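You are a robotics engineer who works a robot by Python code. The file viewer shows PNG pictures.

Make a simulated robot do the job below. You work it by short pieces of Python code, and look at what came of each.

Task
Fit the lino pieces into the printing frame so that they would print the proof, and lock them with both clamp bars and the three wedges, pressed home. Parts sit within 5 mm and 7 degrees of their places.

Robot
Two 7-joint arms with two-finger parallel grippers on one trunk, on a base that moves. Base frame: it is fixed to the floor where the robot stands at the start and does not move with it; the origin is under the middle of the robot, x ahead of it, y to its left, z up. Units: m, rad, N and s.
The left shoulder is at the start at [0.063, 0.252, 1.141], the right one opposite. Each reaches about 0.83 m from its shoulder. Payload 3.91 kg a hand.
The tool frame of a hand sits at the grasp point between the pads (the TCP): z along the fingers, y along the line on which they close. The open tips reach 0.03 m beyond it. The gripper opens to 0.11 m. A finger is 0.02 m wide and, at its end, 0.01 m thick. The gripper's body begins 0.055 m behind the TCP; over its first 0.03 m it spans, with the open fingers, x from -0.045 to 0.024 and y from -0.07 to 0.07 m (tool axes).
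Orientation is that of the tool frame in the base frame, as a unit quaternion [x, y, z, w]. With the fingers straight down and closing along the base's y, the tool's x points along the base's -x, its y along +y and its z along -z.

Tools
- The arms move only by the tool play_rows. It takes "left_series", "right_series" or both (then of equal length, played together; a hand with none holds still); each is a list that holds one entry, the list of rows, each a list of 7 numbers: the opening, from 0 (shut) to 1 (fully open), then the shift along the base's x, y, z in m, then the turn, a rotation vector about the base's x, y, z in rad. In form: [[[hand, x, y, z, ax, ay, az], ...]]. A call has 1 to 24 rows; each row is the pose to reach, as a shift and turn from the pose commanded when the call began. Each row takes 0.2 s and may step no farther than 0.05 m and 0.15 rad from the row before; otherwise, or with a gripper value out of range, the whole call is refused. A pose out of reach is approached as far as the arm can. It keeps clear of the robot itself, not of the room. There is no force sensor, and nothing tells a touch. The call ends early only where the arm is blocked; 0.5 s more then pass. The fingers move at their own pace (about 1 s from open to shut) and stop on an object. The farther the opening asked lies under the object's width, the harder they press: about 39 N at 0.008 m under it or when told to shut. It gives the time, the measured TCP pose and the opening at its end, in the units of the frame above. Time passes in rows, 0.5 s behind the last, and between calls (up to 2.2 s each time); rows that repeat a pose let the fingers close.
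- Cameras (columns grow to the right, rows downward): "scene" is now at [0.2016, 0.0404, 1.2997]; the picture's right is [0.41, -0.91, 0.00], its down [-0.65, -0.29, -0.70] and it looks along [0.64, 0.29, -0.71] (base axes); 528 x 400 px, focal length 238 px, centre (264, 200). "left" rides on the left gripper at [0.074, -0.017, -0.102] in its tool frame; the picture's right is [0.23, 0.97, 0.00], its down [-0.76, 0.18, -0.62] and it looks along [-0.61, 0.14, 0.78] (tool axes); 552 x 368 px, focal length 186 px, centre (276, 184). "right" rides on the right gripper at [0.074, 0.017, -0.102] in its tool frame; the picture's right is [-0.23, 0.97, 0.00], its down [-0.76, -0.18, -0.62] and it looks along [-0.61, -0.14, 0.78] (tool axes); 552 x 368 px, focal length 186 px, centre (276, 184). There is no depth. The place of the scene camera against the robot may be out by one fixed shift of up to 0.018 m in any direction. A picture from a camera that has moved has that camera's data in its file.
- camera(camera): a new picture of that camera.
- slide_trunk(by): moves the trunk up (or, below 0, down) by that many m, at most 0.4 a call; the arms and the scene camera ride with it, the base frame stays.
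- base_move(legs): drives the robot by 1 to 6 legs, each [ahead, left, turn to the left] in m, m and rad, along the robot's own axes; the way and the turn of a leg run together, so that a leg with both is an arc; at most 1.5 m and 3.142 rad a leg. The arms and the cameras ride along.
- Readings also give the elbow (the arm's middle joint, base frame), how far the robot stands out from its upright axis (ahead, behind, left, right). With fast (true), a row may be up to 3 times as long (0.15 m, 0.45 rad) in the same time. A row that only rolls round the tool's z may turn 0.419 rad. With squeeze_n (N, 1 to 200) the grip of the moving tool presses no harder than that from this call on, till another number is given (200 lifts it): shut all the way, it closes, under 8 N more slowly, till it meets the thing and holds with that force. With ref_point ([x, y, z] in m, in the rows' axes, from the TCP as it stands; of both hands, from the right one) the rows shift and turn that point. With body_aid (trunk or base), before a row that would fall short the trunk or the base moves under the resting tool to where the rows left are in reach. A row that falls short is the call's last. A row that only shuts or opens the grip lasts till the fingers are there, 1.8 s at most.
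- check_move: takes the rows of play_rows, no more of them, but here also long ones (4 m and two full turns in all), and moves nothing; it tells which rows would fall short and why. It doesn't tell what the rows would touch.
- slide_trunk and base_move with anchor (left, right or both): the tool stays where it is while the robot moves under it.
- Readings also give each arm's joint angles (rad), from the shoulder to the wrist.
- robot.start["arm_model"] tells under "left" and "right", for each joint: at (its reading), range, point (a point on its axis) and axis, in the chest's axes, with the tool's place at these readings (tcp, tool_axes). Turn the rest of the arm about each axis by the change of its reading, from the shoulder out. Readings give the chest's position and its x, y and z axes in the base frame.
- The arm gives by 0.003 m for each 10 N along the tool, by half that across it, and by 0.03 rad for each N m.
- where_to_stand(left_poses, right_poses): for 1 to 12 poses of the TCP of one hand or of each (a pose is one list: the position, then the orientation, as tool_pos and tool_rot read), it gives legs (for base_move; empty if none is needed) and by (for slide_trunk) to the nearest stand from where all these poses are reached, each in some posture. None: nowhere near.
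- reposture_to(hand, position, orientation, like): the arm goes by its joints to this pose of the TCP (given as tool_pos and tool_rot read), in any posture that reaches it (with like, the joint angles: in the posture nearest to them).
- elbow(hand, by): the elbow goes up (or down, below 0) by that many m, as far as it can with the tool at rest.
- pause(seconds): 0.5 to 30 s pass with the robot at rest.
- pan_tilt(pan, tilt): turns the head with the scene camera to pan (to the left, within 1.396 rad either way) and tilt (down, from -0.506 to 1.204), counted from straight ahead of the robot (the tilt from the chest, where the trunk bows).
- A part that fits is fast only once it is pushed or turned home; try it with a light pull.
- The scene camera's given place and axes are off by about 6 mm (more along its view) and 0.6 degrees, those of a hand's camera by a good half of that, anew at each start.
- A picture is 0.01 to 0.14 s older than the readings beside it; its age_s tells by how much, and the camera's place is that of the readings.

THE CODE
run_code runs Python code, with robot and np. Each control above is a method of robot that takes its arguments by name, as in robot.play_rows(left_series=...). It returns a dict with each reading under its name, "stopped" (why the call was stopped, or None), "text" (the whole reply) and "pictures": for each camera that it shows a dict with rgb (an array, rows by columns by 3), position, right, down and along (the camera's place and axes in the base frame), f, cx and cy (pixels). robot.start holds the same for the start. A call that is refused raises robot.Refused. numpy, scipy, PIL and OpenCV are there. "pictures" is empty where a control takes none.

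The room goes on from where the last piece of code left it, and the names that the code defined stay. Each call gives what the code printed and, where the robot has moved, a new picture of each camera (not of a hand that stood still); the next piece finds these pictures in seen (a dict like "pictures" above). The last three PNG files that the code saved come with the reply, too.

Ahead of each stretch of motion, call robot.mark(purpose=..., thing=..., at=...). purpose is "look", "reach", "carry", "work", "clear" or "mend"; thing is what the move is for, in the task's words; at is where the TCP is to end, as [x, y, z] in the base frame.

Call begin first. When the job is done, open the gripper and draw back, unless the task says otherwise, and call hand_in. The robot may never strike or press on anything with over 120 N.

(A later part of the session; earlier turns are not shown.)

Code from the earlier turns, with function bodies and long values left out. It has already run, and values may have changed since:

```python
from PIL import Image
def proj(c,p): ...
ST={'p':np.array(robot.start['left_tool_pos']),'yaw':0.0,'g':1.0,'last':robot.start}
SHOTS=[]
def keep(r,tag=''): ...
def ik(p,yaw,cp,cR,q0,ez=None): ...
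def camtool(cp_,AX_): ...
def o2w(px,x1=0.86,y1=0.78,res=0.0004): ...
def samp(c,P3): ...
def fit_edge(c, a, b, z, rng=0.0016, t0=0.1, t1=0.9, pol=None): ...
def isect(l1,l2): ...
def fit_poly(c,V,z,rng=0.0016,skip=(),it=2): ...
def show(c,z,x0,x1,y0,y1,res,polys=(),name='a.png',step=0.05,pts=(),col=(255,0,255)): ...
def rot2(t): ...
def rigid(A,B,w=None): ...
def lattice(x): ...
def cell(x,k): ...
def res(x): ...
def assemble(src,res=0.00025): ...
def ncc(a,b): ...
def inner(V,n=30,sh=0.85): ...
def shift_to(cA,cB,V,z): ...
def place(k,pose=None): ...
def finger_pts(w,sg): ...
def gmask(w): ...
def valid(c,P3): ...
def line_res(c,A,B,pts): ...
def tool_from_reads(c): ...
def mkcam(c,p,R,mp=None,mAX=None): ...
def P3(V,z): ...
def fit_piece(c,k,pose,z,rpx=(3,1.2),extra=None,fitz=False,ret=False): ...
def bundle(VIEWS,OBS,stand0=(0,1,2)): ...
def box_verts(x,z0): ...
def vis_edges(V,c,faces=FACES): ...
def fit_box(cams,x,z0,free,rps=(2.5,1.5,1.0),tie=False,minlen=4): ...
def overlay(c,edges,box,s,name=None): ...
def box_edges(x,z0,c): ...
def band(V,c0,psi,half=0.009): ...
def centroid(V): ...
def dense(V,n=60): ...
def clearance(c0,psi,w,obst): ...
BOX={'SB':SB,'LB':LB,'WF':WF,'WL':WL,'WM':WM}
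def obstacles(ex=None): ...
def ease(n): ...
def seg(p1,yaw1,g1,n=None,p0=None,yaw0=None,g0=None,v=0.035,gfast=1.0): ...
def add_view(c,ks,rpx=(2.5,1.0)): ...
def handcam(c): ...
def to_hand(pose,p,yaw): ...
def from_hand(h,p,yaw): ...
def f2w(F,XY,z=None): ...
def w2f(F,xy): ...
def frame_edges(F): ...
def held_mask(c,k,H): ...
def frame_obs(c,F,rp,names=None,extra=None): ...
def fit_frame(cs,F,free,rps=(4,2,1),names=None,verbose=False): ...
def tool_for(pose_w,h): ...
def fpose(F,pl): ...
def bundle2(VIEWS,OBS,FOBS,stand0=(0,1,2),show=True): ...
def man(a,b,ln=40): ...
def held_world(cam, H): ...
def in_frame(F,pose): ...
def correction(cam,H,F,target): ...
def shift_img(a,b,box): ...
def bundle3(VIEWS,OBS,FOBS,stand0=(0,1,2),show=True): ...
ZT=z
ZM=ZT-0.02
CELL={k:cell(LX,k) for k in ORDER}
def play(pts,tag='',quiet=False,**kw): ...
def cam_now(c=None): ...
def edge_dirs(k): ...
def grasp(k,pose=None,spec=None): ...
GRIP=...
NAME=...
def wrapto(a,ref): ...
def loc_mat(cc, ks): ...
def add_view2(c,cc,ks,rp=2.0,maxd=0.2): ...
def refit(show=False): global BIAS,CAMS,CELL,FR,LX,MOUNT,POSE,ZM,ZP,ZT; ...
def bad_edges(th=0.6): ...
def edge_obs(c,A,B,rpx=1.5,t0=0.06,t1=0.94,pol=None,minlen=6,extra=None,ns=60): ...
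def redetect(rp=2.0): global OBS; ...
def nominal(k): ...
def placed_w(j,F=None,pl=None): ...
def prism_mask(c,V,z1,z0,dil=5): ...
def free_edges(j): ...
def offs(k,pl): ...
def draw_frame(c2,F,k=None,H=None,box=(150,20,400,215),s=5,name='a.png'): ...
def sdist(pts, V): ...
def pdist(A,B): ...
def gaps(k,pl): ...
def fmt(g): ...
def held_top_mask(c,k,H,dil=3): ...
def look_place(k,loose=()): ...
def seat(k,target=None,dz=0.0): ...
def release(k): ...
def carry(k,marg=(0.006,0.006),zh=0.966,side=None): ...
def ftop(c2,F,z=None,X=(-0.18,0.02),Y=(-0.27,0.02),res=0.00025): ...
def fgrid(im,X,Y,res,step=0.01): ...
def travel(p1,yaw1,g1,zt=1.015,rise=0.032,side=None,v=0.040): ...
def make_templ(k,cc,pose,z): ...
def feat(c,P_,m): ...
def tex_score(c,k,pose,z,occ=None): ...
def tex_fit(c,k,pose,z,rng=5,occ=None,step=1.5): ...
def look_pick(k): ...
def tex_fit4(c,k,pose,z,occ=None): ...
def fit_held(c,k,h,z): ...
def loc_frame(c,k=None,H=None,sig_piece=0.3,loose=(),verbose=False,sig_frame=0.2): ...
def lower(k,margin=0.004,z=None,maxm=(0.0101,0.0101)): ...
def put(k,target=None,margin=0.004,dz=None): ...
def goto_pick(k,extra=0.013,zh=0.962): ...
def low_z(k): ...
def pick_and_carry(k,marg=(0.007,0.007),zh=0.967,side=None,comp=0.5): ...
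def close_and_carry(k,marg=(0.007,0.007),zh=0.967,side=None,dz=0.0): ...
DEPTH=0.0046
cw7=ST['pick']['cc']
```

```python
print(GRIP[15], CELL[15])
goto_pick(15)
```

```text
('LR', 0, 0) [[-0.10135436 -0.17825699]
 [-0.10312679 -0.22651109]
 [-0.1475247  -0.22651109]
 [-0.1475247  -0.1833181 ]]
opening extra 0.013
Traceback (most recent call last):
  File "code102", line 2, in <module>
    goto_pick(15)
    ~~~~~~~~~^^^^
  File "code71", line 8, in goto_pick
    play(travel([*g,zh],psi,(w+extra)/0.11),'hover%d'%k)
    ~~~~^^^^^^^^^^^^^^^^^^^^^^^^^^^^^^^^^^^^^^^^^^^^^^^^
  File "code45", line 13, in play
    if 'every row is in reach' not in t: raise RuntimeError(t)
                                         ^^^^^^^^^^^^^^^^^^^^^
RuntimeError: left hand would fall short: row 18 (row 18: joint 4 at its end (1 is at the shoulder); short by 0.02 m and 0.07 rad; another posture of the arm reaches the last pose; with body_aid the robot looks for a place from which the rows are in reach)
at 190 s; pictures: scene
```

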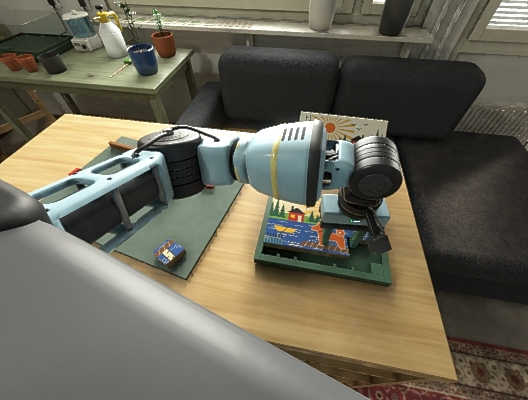

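```python
g,w,psi,rel=grasp(15); psi=wrapto(psi,np.radians(-45)); print(g,w,np.degrees(psi))
def chk(pts):
    pts=np.array(pts,float)
    rows=[[float(np.clip(a[0],0,1)),*[float(b) for b in a[1:4]-ST['p']],0.0,0.0,float(a[4]-ST['yaw'])] for a in pts]
    return robot.check_move(left_series=[rows])['text']
rows=np.array(travel([*g,0.962],psi,(w+0.013)/0.11)); print(np.round(rows,3))
n=len(rows)
r2=rows.copy()
D=np.linalg.norm(rows[:,1:3]-g,axis=1)
cap=0.962+np.clip(D,0,1)*0.35
r2[:,3]=np.minimum(np.minimum(r2[:,3],1.005),cap)
print(np.round(r2[:,3],3)); print(chk(r2))
```

```text
[0.54937256 0.32771581] 0.04662355829360287 -99.24510455853725
[[ 0.444  0.725  0.005  0.955  0.362]
 [ 0.444  0.725  0.005  0.976  0.362]
 [ 0.447  0.721  0.012  0.998  0.319]
 [ 0.454  0.713  0.027  1.011  0.22 ]
 [ 0.464  0.701  0.049  1.015  0.077]
 [ 0.474  0.689  0.071  1.015 -0.065]
 [ 0.484  0.677  0.093  1.015 -0.208]
 [ 0.494  0.665  0.115  1.015 -0.35 ]
 [ 0.504  0.653  0.137  1.015 -0.493]
 [ 0.514  0.641  0.159  1.015 -0.635]
 [ 0.524  0.629  0.181  1.015 -0.778]
 [ 0.534  0.617  0.203  1.015 -0.92 ]
 [ 0.542  0.606  0.225  1.015 -1.063]
 [ 0.542  0.594  0.247  1.015 -1.205]
 [ 0.542  0.582  0.268  1.015 -1.347]
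 [ 0.542  0.57   0.29   1.015 -1.49 ]
 [ 0.542  0.56   0.309  1.011 -1.611]
 [ 0.542  0.553  0.321  0.996 -1.689]
 [ 0.542  0.55   0.327  0.975 -1.725]
 [ 0.542  0.549  0.328  0.962 -1.732]]
[0.955 0.976 0.998 1.005 1.005 1.005 1.005 1.005 1.005 1.005 1.005 1.005
 1.003 0.994 0.986 0.977 0.969 0.965 0.962 0.962]
every row is in reach
at 190 s; pictures: scene
```

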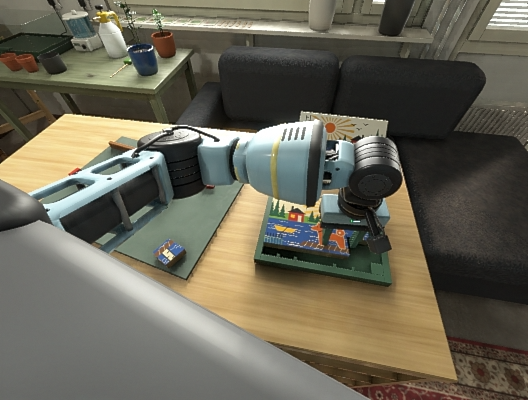

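```python
r2=rows.copy(); cap=0.962+np.clip(D,0,1)*0.30
r2[:,3]=np.minimum(np.minimum(r2[:,3],1.005),cap)
robot.mark(purpose="reach",thing=NAME[15],at=[*map(float,g),float(ZT+0.03-DEPTH)])
play(r2,'hover15'); look_pick(15)
```

```text
t 194.4 pos [0.5494, 0.3287, 0.9628] err mm [0.  1.  0.8] yaw -99.1 (cmd -99.2) tilt [-0.0039  0.0046] w 0.06 stopped None
   q [1.395, 1.456, -1.356, 2.506, 1.337, -1.468, -0.672] elbow [0.3747, 0.5813, 1.1937] chest [0.2926, -0.0, 1.2232]
view corr [-0.7 -0.9 -0.1 -0.   0.1 -0. ]
piece moved 0.06 [-0.01  0.01] [ 0.15  0.14 -0.03  0.05  0.06  0.14  0.08 -0.04]
clear [(146.8, 'SB'), (114.3, 'SB')] w 0.0466 corr [-0.2 -0.4]
at 194 s; pictures: scene, left, a.png
```

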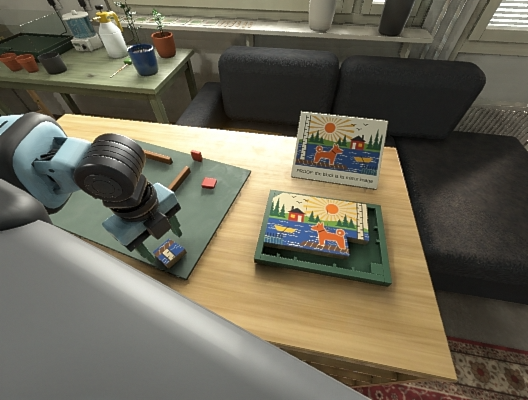

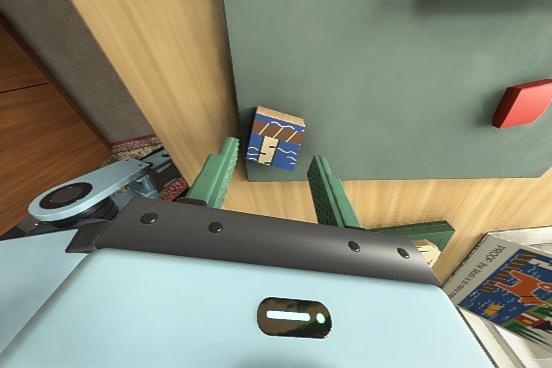

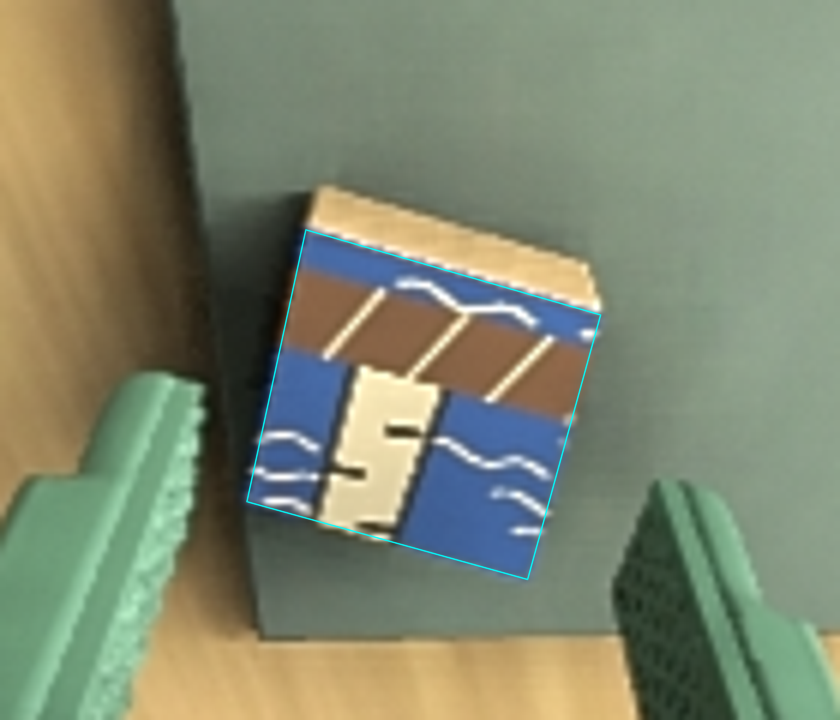

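```python
_travel=travel
g15=np.array(g)
def travel(*a,**k):
    r=np.array(_travel(*a,**k)); D=np.linalg.norm(r[:,1:3]-g15,axis=1)
    r[:,3]=np.minimum(np.minimum(r[:,3],1.005),0.967+D*0.30); return r
try:
    pick_and_carry(15,marg=(0.005,0.005))
finally:
    travel=_travel
```

```text
before closing [-1.   0.8] depth 4.5
closed w 0.0459 expected 0.0466 in hand: dyaw -0.82 [-1.3  0.1] depth 4.5 [ 0.38 -0.72 -0.04  0.06 -0.08  0.05 -0.06  0.12]
t 201.1 pos [0.7344, -0.0437, 0.9687] err mm [2.3 0.7 1.7] yaw 19.0 (cmd 18.9) tilt [0.002  0.0003] w 0.0459 stopped None
   q [1.574, 0.073, -1.374, 1.457, 1.253, -1.705, 1.665] elbow [0.6369, 0.2458, 1.1239] chest [0.2934, 0.0005, 1.222]
held: dyaw -0.16 [-0.1  0. ] depth 4.8 [ 0.11 -0.59 -0.02  0.14 -0.64  0.16  0.39 -0.13]
loc: corr [-0.5  0.  -1.1  1.1  1.6  0. ] frame [ 0.02 -0.    0.03] oR oB oL iR iB iL  rms 0.18 | edges 7 rms 0.17 | tex [1, 11, 5, 3, 8, 9, 7] rms 0.08
held at dX -4.4 dY -6.1 rot -0.1 top z 0.9422 | others: [(1, 'dX -0.7 dY -0.2 rot 0.2'), (3, 'dX -1.6 dY -0.0 rot -0.2'), (5, 'dX -0.4 dY -0.8 rot -0.1'), (7, 'dX -0.9 dY -0.3 rot -0.1'), (8, 'dX -1.4 dY -0.1 rot -0.1'), (9, 'dX -1.0 dY -0.1 rot -0.3'), (11, 'dX -1.1 dY 0.0 rot 0.1')]
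at 201 s; pictures: scene, left, a.png
```

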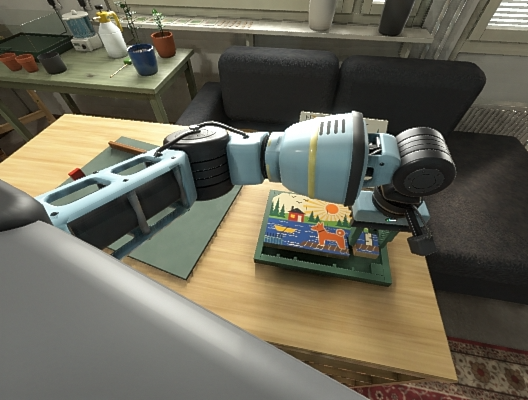

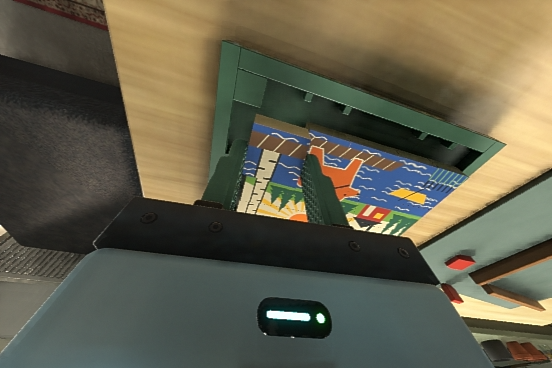

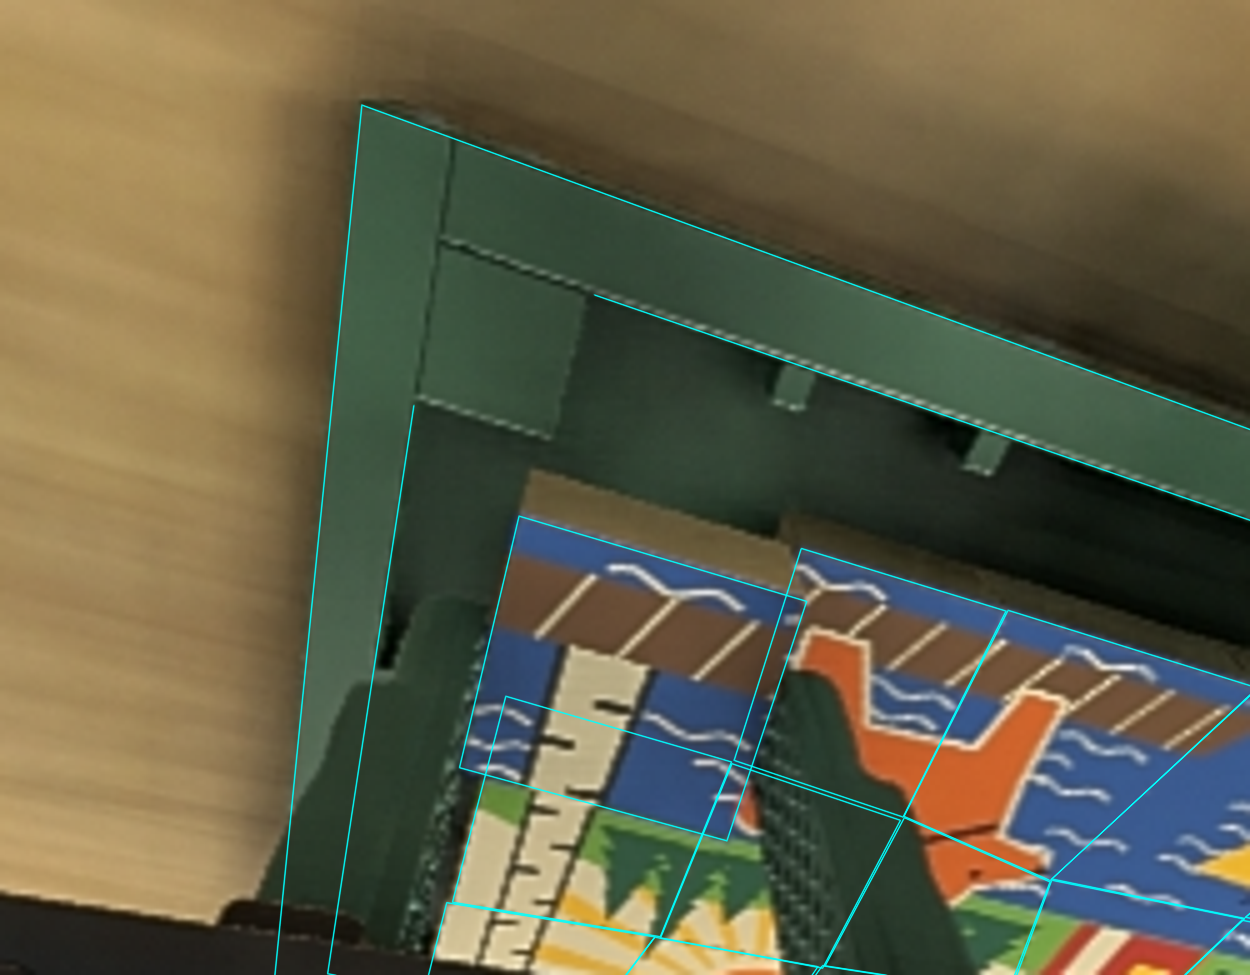

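```python
print(nominal(15))
lower(15,margin=0.0035,z=0.9240-ST['H'][1])
```

```text
(0.0, array([-0.0012, -0.002 ]))
lower at dX -4.2 dY -5.0 rot 0.0 {10: 6.2, 5: 3.6, 7: 4.3}
t 202.3 pos [0.7338, -0.0416, 0.9483] err mm [ 0.5  1.  -0.4] yaw 18.9 (cmd 19.0) tilt [0. 0.] w 0.0459 stopped None
   q [1.553, 0.077, -1.407, 1.445, 1.243, -1.663, 1.655] elbow [0.6314, 0.2479, 1.118] chest [0.2928, 0.0004, 1.2227]
held: dyaw 0.20 [0. 0.] depth 4.5 [ 1.12 -0.19  0.04 -0.1  -0.09  0.2  -0.15  0.07]
loc: corr [ 0.5 -0.6 -0.6  0.8  1.4 -0.7] frame [-0.02  0.03  0.  ] oR oB oL iR iB iL  rms 0.17 | edges 7 rms 0.18 | tex [1, 11, 5, 3, 8, 9, 7] rms 0.08
held at dX -4.3 dY -5.0 rot -0.0 top z 0.9229 | others: [(1, 'dX -0.8 dY -0.2 rot 0.2'), (3, 'dX -1.6 dY 0.0 rot -0.3'), (5, 'dX -0.4 dY -0.8 rot 0.3'), (7, 'dX -0.9 dY -0.3 rot -0.2'), (8, 'dX -1.4 dY -0.0 rot -0.1'), (9, 'dX -1.0 dY -0.1 rot -0.3'), (11, 'dX -1.1 dY 0.2 rot 0.1')]
gaps {10: 6.2, 5: 3.6, 7: 4.2}
at 202 s; pictures: scene, left, a.png
```

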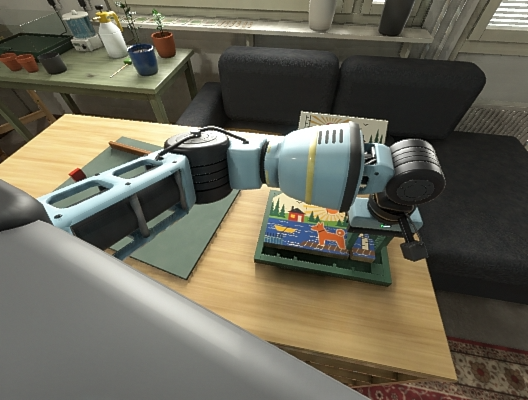

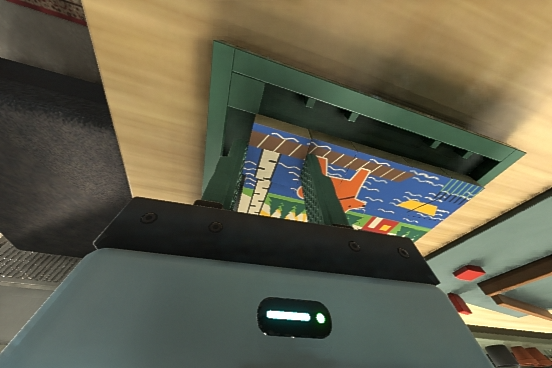

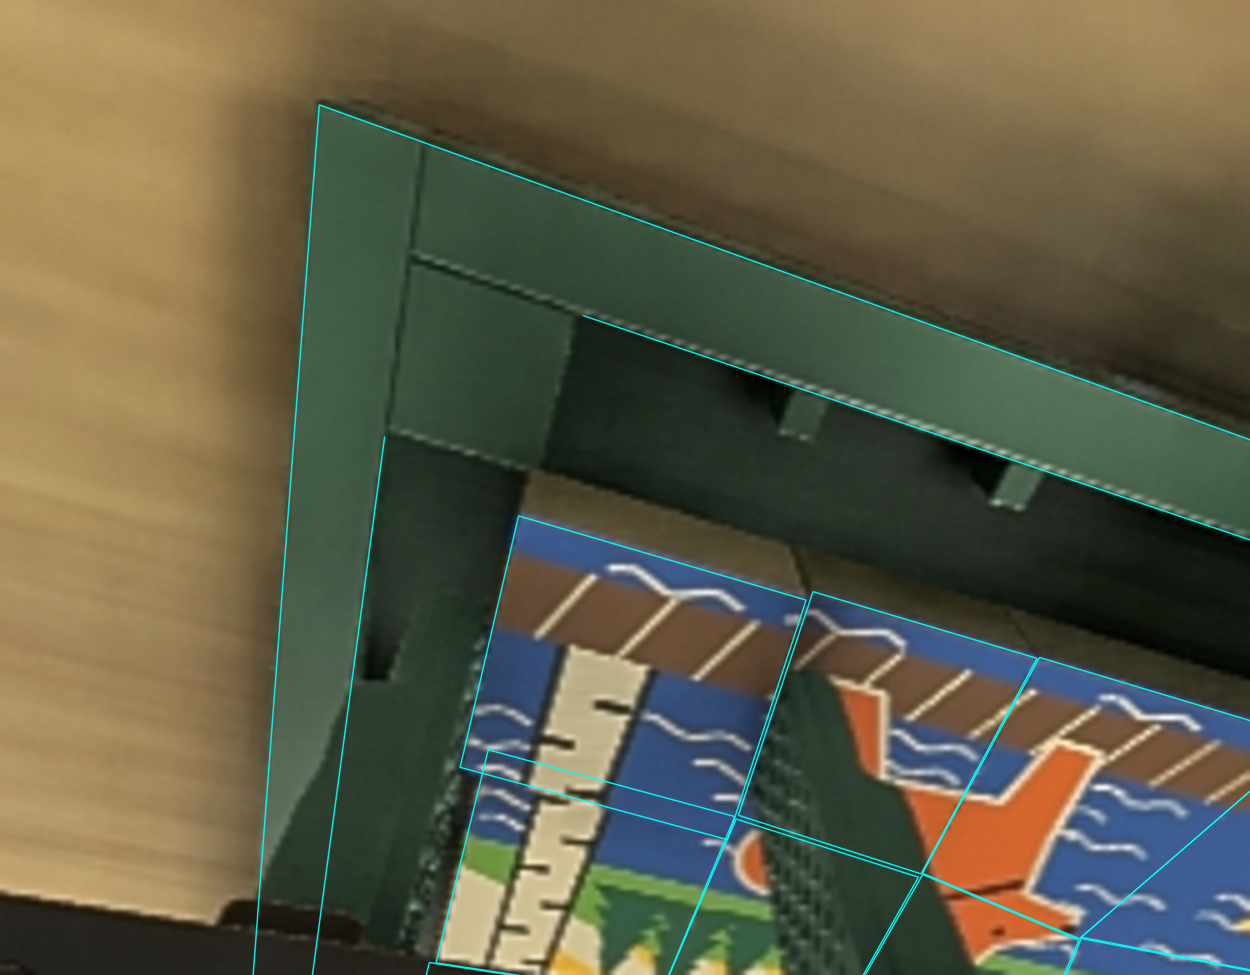

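```python
k=15; t=(0.0,np.array([-0.0010,-0.0011]))
c2,F,pl,zt=ST['loc']; d,dy,_=correction(c2,ST['H'],F,t); print(np.round(d*1000,1),fmt(gaps(k,t)))
dz=(low_z(k)+ST['H'][1])-zt; print(dz)
p0=ST['p'].copy(); yw=ST['yaw']+dy
play([[0,*(p0+np.r_[d*0.7,0]),yw],[0,*(p0+np.r_[d,-0.001]),yw],[0,*(p0+np.r_[d,dz]),yw]],'seat15',quiet=True)
look_place(k,loose=[5,7]); print('gaps',fmt(gaps(k,ST['loc'][2])))
pl=ST['loc'][2]; V=CELL[15]@rot2(pl[0]).T+pl[1]; print(np.round(V*1000,1))
if V[2,1]>-0.2290 and 0.9165<ST['loc'][3]<0.920: release(15)
```

```text
[2.2 4.6] {10: 1.2, 5: 0.5, 7: 0.7}
-0.004994680900270221
held: dyaw -0.01 [-0.  0.] depth 4.5 [ 1.33 -0.3  -0.07  0.03 -0.05  0.08 -0.13  0.11]
loc: corr [ 0.1 -0.3  0.1  0.9  1.5 -0.2] frame [-0.01  0.02 -0.  ] oR oB oL iR iB iL  rms 0.28 | edges 6 rms 0.19 | tex [1, 11, 5, 3, 8, 9, 7] rms 0.08
held at dX -0.8 dY -1.6 rot -0.0 top z 0.9177 | others: [(1, 'dX -0.8 dY -0.2 rot 0.1'), (3, 'dX -1.7 dY 0.1 rot -0.3'), (5, 'dX -0.5 dY -0.7 rot -0.1'), (7, 'dX -0.9 dY -0.4 rot -0.3'), (8, 'dX -1.4 dY -0.0 rot -0.1'), (9, 'dX -1.0 dY -0.0 rot -0.3'), (11, 'dX -1.1 dY 0.2 rot 0.1')]
gaps {10: 1.4, 5: 0.3, 7: 1.2}
[[-102.2 -179.9]
 [-104.  -228.2]
 [-148.4 -228.1]
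 [-148.3 -184.9]]
loc: corr [ 0.6  0.5 -0.   1.6  2.1  0.3] frame [-0.03 -0.02 -0.04] oR oB oL iR iB iL  rms 0.29 | edges 9 rms 0.24 | tex [1, 11, 10, 5, 3, 8, 9, 7, 15] rms 0.09
released [(1, 'dX -0.8 dY -0.1 rot 0.1'), (3, 'dX -1.7 dY 0.1 rot -0.2'), (5, 'dX -0.4 dY -0.7 rot 0.1'), (7, 'dX -0.9 dY -0.4 rot -0.4'), (8, 'dX -1.4 dY -0.0 rot -0.0'), (9, 'dX -1.0 dY -0.0 rot -0.3'), (10, 'dX 0.0 dY -0.5 rot -0.2'), (11, 'dX -1.2 dY 0.3 rot 0.1'), (15, 'dX -0.8 dY -1.5 rot 0.1')] top z 0.9094 [ 0.26 -0.15 -0.05  0.01 -0.08  0.12 -0.02 -0.01] gaps {10: 1.4, 5: 0.3, 7: 1.0}
at 204 s; pictures: scene, left, a.png, b.png
```

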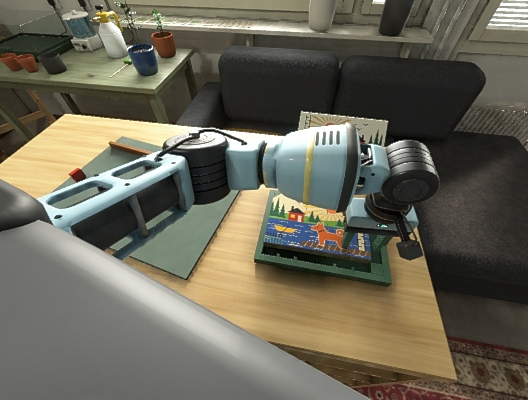

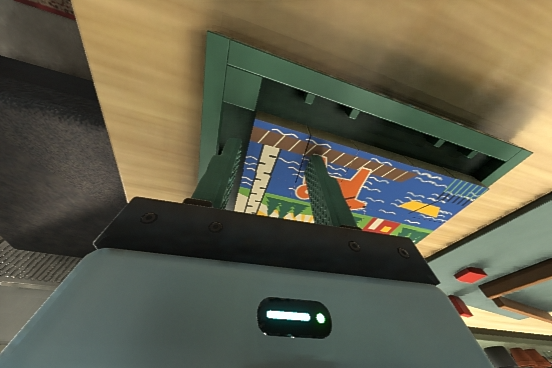

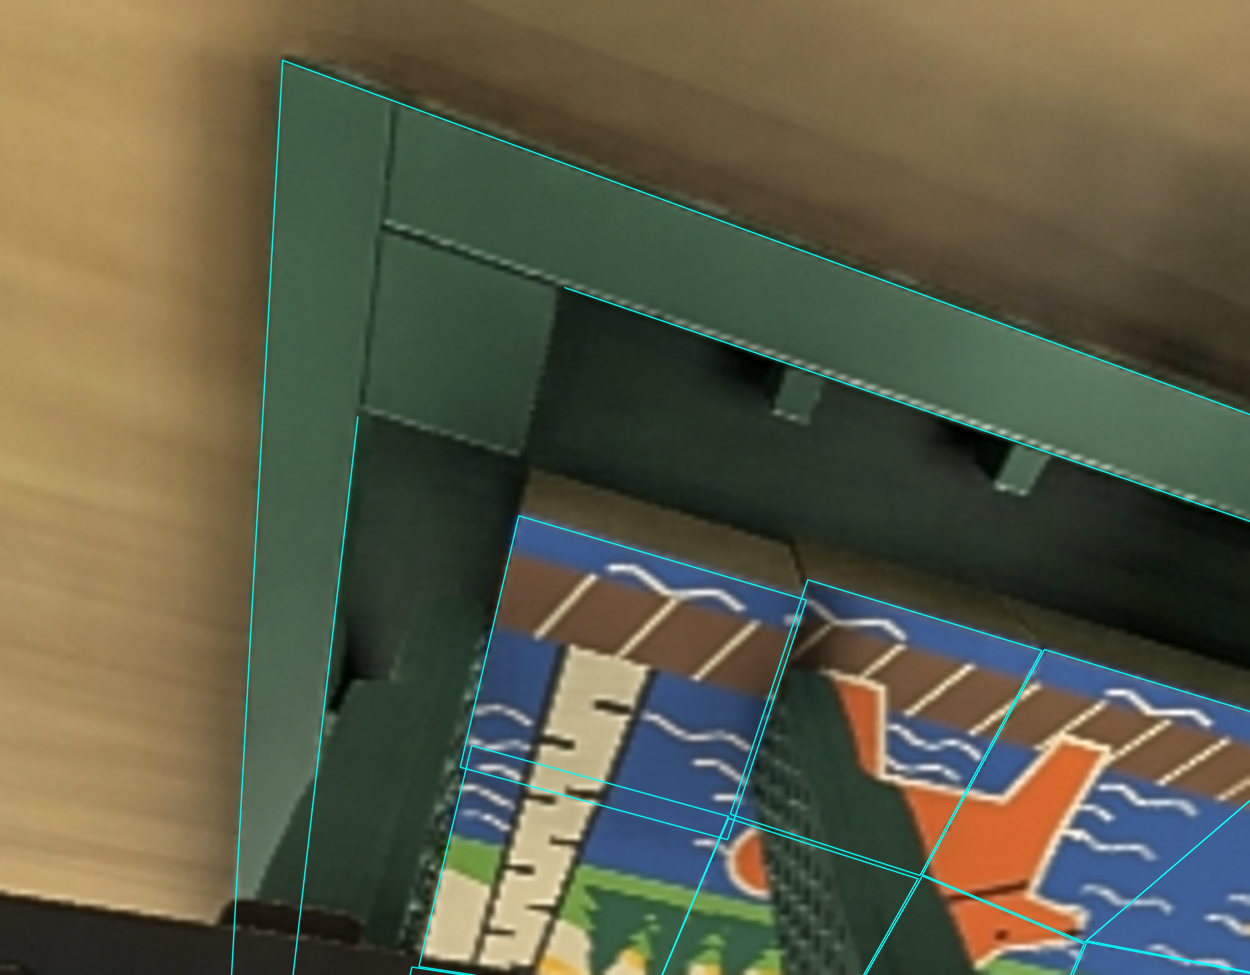

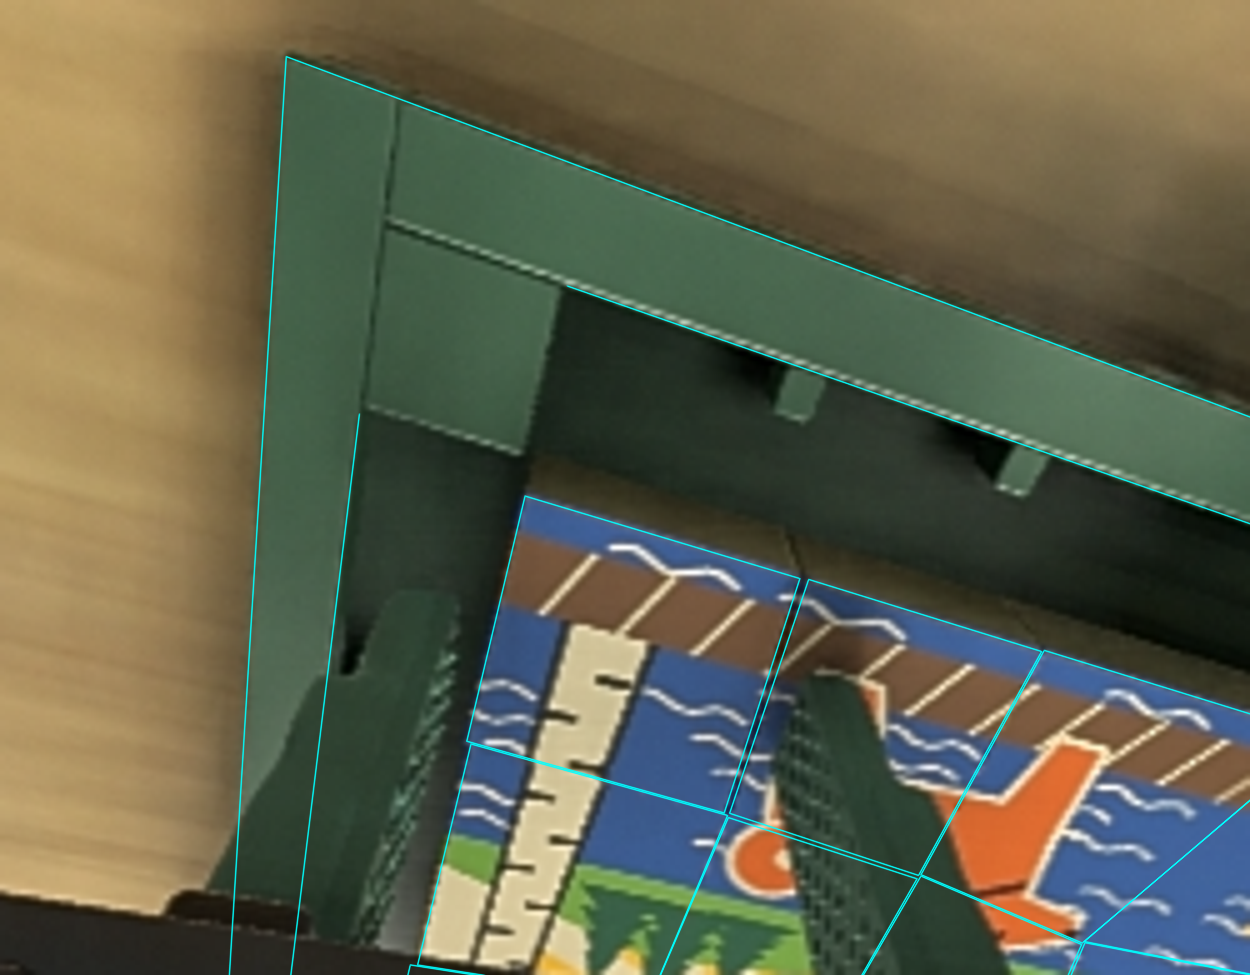

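```python
hc=handcam(SHOTS[-1])
for z in (-0.026,-0.048,-0.06,-0.08,-0.1):
    print(z,[(x,np.round(proj(hc,np.array([[x,0,z]]))[0]).tolist()) for x in (-0.114,-0.1,-0.09,-0.074,0,0.03,0.074,0.114)])
print([(i,s.get('tag')) for i,s in enumerate(SHOTS)][:200])
```

```text
-0.026 [(-0.114, [335.0, -66.0]), (-0.1, [322.0, -19.0]), (-0.09, [315.0, 9.0]), (-0.074, [305.0, 48.0]), (0, [275.0, 160.0]), (0.03, [268.0, 189.0]), (0.074, [259.0, 220.0]), (0.114, [253.0, 243.0])]
-0.048 [(-0.114, [324.0, -47.0]), (-0.1, [315.0, -10.0]), (-0.09, [309.0, 14.0]), (-0.074, [301.0, 46.0]), (0, [275.0, 147.0]), (0.03, [268.0, 174.0]), (0.074, [261.0, 205.0]), (0.114, [255.0, 227.0])]
-0.06 [(-0.114, [320.0, -40.0]), (-0.1, [311.0, -6.0]), (-0.09, [306.0, 16.0]), (-0.074, [299.0, 46.0]), (0, [275.0, 141.0]), (0.03, [269.0, 168.0]), (0.074, [261.0, 198.0]), (0.114, [256.0, 220.0])]
-0.08 [(-0.114, [314.0, -30.0]), (-0.1, [307.0, -1.0]), (-0.09, [303.0, 18.0]), (-0.074, [296.0, 45.0]), (0, [275.0, 133.0]), (0.03, [269.0, 158.0]), (0.074, [262.0, 187.0]), (0.114, [257.0, 209.0])]
-0.1 [(-0.114, [310.0, -22.0]), (-0.1, [304.0, 4.0]), (-0.09, [300.0, 20.0]), (-0.074, [294.0, 44.0]), (0, [275.0, 126.0]), (0.03, [270.0, 149.0]), (0.074, [263.0, 178.0]), (0.114, [258.0, 199.0])]
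[(0, ''), (1, 'afterdrive'), (2, 'hover14'), (3, 'at14'), (4, 'closed14'), (5, 'lift14'), (6, 'frame1'), (7, 'frame2'), (8, 'low14'), (9, 'set14'), (10, 'rel14'), (11, 'hover2'), (12, 'at2'), (13, 'closed2'), (14, 'over2'), (15, 'low2'), (16, 'seat2'), (17, 'rel2'), (18, 'hover4'), (19, 'at4'), (20, 'closed4'), (21, 'over4'), (22, 'low4'), (23, 'seat4'), (24, 'rel4'), (25, 'hover6'), (26, 'at6'), (27, 'closed6'), (28, 'over6'), (29, 'low6'), (30, 'seat6'), (31, 'rel6'), (32, 'hover12'), (33, 'at12'), (34, 'closed12'), (35, 'over12'), (36, 'low12'), (37, 'seat12'), (38, 'rel12'), (39, 'hover1'), (40, 'at1'), (41, 'closed1'), (42, 'over1'), (43, 'low1'), (44, 'seat1'), (45, 'rel1'), (46, 'hover11'), (47, 'at11'), (48, 'closed11'), (49, 'over11'), (50, 'low11'), (51, 'seat11'), (52, 'rel11'), (53, 'hover13'), (54, 'at13'), (55, 'closed13'), (56, 'over13'), (57, 'low13'), (58, 'seat13'), (59, 'rel13'), (60, 'hover10'), (61, 'at10'), (62, 'closed10'), (63, 'over10'), (64, 'low10'), (65, 'seat10'), (66, 'rel10'), (67, 'hover5'), (68, 'at5'), (69, 'closed5'), (70, 'over5'), (71, 'low5'), (72, 'seat5'), (73, 'rel5'), (74, 'hover3'), (75, 'at3'), (76, 'closed3'), (77, 'over3'), (78, 'low3'), (79, 'seat3'), (80, 'rel3'), (81, 'hover8'), (82, 'at8'), (83, 'closed8'), (84, 'over8'), (85, 'low8'), (86, 'seat8'), (87, 'rel8'), (88, 'hover9'), (89, 'at9'), (90, 'closed9'), (91, 'over9'), (92, 'low9'), (93, 'seat9'), (94, 'rel9'), (95, 'hover7'), (96, 'at7'), (97, 'closed7'), (98, 'over7'), (99, 'low7'), (100, 'seat7'), (101, 'rel7'), (102, 'hover15'), (103, 'at15'), (104, 'closed15'), (105, 'over15'), (106, 'low15'), (107, 'seat15'), (108, 'rel15')]
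at 204 s; pictures: none, as the robot has not moved
```

```python
def seen_list(P,maxd=0.3):
    out=[]
    for i,s in enumerate(SHOTS):
        try: cc=cam_now(s)
        except Exception as e: continue
        if valid(cc,np.array([P])).all():
            d=np.linalg.norm(P-cc['position'])
            if d<maxd: out.append((round(d,3),i,s['tag'],np.round(proj(cc,np.array([P]))[0]).astype(int).tolist()))
    return sorted(out)
for n in ('LB','SB'):
    b=BOX[n]; u=np.array([np.cos(b[2]),np.sin(b[2])])
    for sg in (-1,1):
        P=np.r_[b[:2]+sg*u*b[3]/2,ZM+0.02]; print(n,sg,np.round(P,3),seen_list(P)[:12])
for n in ('WF','WL'):
    b=BOX[n]; P=np.r_[b[:2],ZM+0.02]; print(n,seen_list(P)[:12])
```

```text
LB -1 [0.787 0.524 0.909] [(np.float64(0.165), 75, 'at3', [358, 164]), (np.float64(0.165), 76, 'closed3', [358, 164]), (np.float64(0.188), 74, 'hover3', [350, 151]), (np.float64(0.217), 26, 'at6', [88, 171]), (np.float64(0.217), 27, 'closed6', [88, 172]), (np.float64(0.235), 25, 'hover6', [110, 154]), (np.float64(0.261), 32, 'hover12', [547, 98])]
LB 1 [0.768 0.751 0.909] [(np.float64(0.161), 40, 'at1', [414, 114]), (np.float64(0.161), 41, 'closed1', [413, 114]), (np.float64(0.193), 39, 'hover1', [386, 99]), (np.float64(0.299), 82, 'at8', [527, 204]), (np.float64(0.3), 83, 'closed8', [528, 205])]
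SB -1 [0.635 0.442 0.909] [(np.float64(0.126), 26, 'at6', [274, 47]), (np.float64(0.127), 27, 'closed6', [273, 48]), (np.float64(0.143), 33, 'at12', [329, 134]), (np.float64(0.143), 34, 'closed12', [329, 134]), (np.float64(0.155), 25, 'hover6', [272, 46]), (np.float64(0.166), 32, 'hover12', [320, 124]), (np.float64(0.185), 3, 'at14', [395, 177]), (np.float64(0.185), 4, 'closed14', [395, 177]), (np.float64(0.188), 61, 'at10', [435, 153]), (np.float64(0.188), 62, 'closed10', [435, 153]), (np.float64(0.207), 60, 'hover10', [408, 137]), (np.float64(0.213), 46, 'hover11', [244, 198])]
SB 1 [0.78  0.457 0.909] [(np.float64(0.132), 19, 'at4', [222, 76]), (np.float64(0.132), 20, 'closed4', [223, 76]), (np.float64(0.157), 18, 'hover4', [234, 64]), (np.float64(0.193), 26, 'at6', [30, 78]), (np.float64(0.194), 27, 'closed6', [31, 79]), (np.float64(0.214), 25, 'hover6', [70, 71]), (np.float64(0.238), 33, 'at12', [485, 177]), (np.float64(0.238), 34, 'closed12', [485, 177]), (np.float64(0.252), 32, 'hover12', [458, 164])]
WF [(np.float64(0.128), 19, 'at4', [309, 17]), (np.float64(0.128), 20, 'closed4', [309, 17]), (np.float64(0.155), 18, 'hover4', [308, 14]), (np.float64(0.222), 75, 'at3', [380, 219]), (np.float64(0.222), 76, 'closed3', [380, 219]), (np.float64(0.24), 74, 'hover3', [370, 203]), (np.float64(0.286), 33, 'at12', [532, 190]), (np.float64(0.286), 34, 'closed12', [532, 190]), (np.float64(0.298), 32, 'hover12', [501, 176])]
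WL [(np.float64(0.145), 40, 'at1', [192, 121]), (np.float64(0.145), 41, 'closed1', [192, 121]), (np.float64(0.16), 68, 'at5', [350, 162]), (np.float64(0.16), 69, 'closed5', [350, 163]), (np.float64(0.18), 39, 'hover1', [208, 105]), (np.float64(0.186), 82, 'at8', [384, 182]), (np.float64(0.186), 83, 'closed8', [385, 183]), (np.float64(0.192), 67, 'hover5', [339, 143]), (np.float64(0.209), 81, 'hover8', [369, 163])]
at 204 s; pictures: none, as the robot has not moved
```

```python
def crop_at(i,P,r=28,s=7,edges=None):
    cc=cam_now(SHOTS[i]); u,v=np.rint(proj(cc,np.array([P]))[0]).astype(int)
    u=int(np.clip(u,r,552-r)); v=int(np.clip(v,r,368-r))
    return overlay(cc,[] if edges is None else box_edges(edges,ZM,cc),(u-r,v-r,u+r,v+r),s)
def endpt(n,sg,z=0.012):
    b=BOX[n]; u=np.array([np.cos(b[2]),np.sin(b[2])]); return np.r_[b[:2]+sg*u*b[3]/2,ZM+z]
r1=np.hstack([crop_at(i,endpt(n,sg),edges=BOX[n]) for n,sg,i in (('LB',-1,75),('LB',1,40),('LB',-1,26))])
r2=np.hstack([crop_at(i,endpt(n,sg),edges=BOX[n]) for n,sg,i in (('SB',-1,26),('SB',-1,33),('SB',1,19))])
Image.fromarray(np.vstack([r1,r2])).save('a.png')
W=lambda n:np.r_[BOX[n][:2],ZM+0.017]
r1=np.hstack([crop_at(i,W('WL'),r=36,s=6) for i in (40,68,82)])
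r2=np.hstack([crop_at(i,W('WF'),r=36,s=6) for i in (19,18,75)])
Image.fromarray(np.vstack([r1,r2])).save('b.png')
```

```text
at 204 s; pictures: a.png, b.png
```

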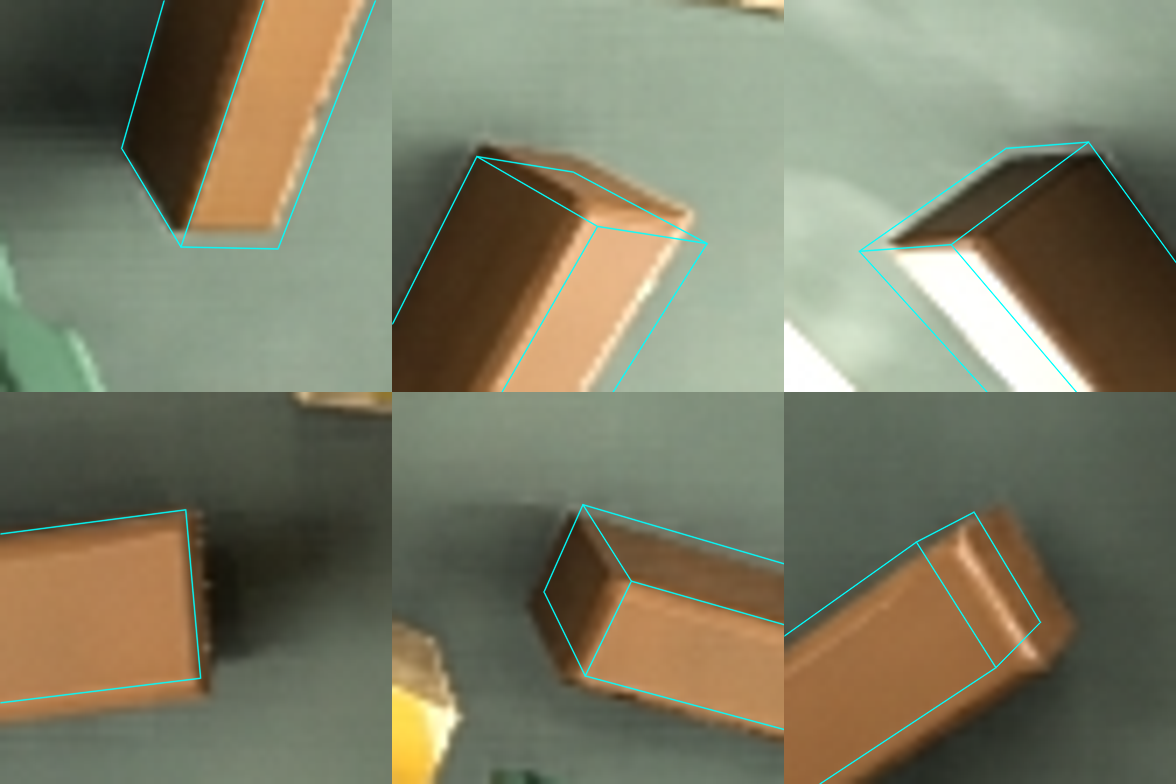

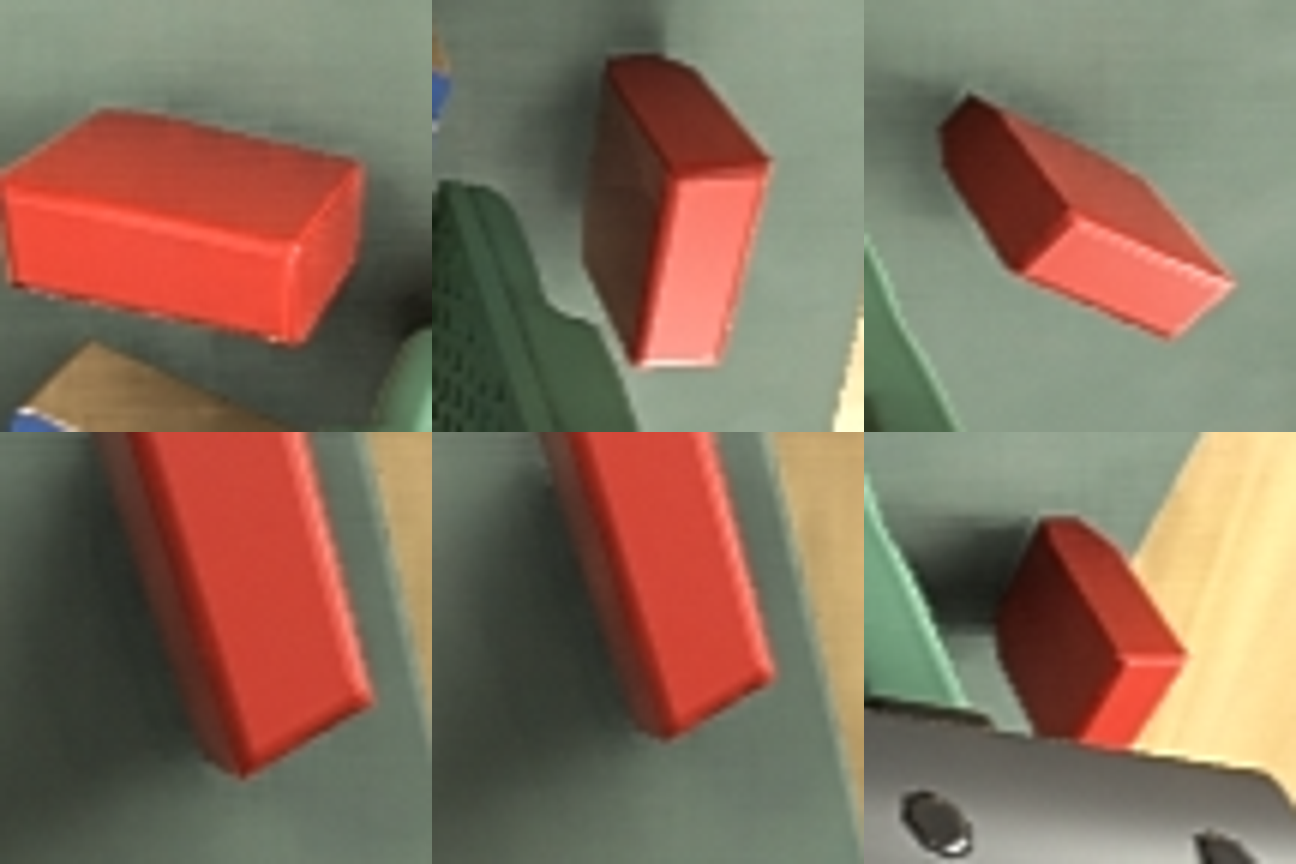

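```python
ORD=[14,2,4,6,12,1,11,13,10,5,3,8,9,7,15]
LC={}
def lcam(i):
    if i not in LC:
        s=SHOTS[i]; k=int(''.join(ch for ch in s['tag'] if ch.isdigit())); ks=ORD[ORD.index(k):]
        LC[i]=loc_mat(cam_now(s),ks)
    return LC[i][0]
iL=[75,74,26,25,40,39]; iS=[26,25,33,32,19,18,3,61,60]
for n,ii,H0 in (('LB',iL,0.020),('SB',iS,0.020)):
    cams=[lcam(i) for i in ii]; x=BOX[n].copy(); x[6]=H0; x[4]=x[5]=0.0118
    if n=='SB': x[3]=0.148; x[0]+=0.001
    x,r=fit_box(cams,x,ZM,[0,1,2,3,4,6],rps=(3,2,1.5,1.0),tie=True); print(n,np.round(x,4),r); BOX[n+'2']=x
print({i:np.round(LC[i][1],1).tolist() for i in LC})
def crop_at(i,P,r=28,s=7,edges=None):
    cc=lcam(i); u,v=np.rint(proj(cc,np.array([P]))[0]).astype(int)
    u=int(np.clip(u,r,552-r)); v=int(np.clip(v,r,368-r))
    return overlay(cc,[] if edges is None else (box_edges(edges,ZM,cc) if not isinstance(edges,list) else edges),(u-r,v-r,u+r,v+r),s)
r1=np.hstack([crop_at(i,endpt(n,sg),edges=BOX[n+'2']) for n,sg,i in (('LB',-1,75),('LB',1,40),('LB',-1,26))])
r2=np.hstack([crop_at(i,endpt(n,sg),edges=BOX[n+'2']) for n,sg,i in (('SB',-1,26),('SB',-1,33),('SB',1,19))])
Image.fromarray(np.vstack([r1,r2])).save('a.png')
```

```text
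LB [0.7779 0.638  1.6588 0.2289 0.0103 0.0103 0.0217 0.    ] 0.35076909734566375
SB [0.7093 0.449  0.1054 0.1472 0.0108 0.0108 0.0193 0.    ] 0.47728885662362425
{75: [-0.8, -0.4, 0.5, -0.3, 0.1, 0.8], 74: [-0.7, -0.6, -0.1, -0.1, 0.2, 0.4], 26: [0.7, -0.5, -0.4, 0.8, 0.7, 2.8], 25: [1.2, -0.4, -0.7, 0.8, 1.2, 1.9], 40: [-0.4, -1.1, 0.2, -0.6, -2.0, 0.7], 39: [-0.1, -1.1, -0.1, -6.8, 0.3, 0.0], 33: [-0.1, -0.5, -0.3, -0.6, 1.6, 1.7], 32: [-0.1, -1.3, -0.7, -0.9, 2.3, 1.7], 19: [-0.8, -0.2, -0.1, -0.7, 1.9, 1.0], 18: [-0.5, 0.4, -0.6, -0.7, 2.6, 0.9], 3: [-0.4, -0.9, 0.0, -0.7, 0.9, 1.1], 61: [-0.4, -0.1, 0.1, -0.6, 0.2, 2.5], 60: [-0.2, -0.2, 0.0, -0.1, 0.2, 2.9]}
at 204 s; pictures: a.png
```

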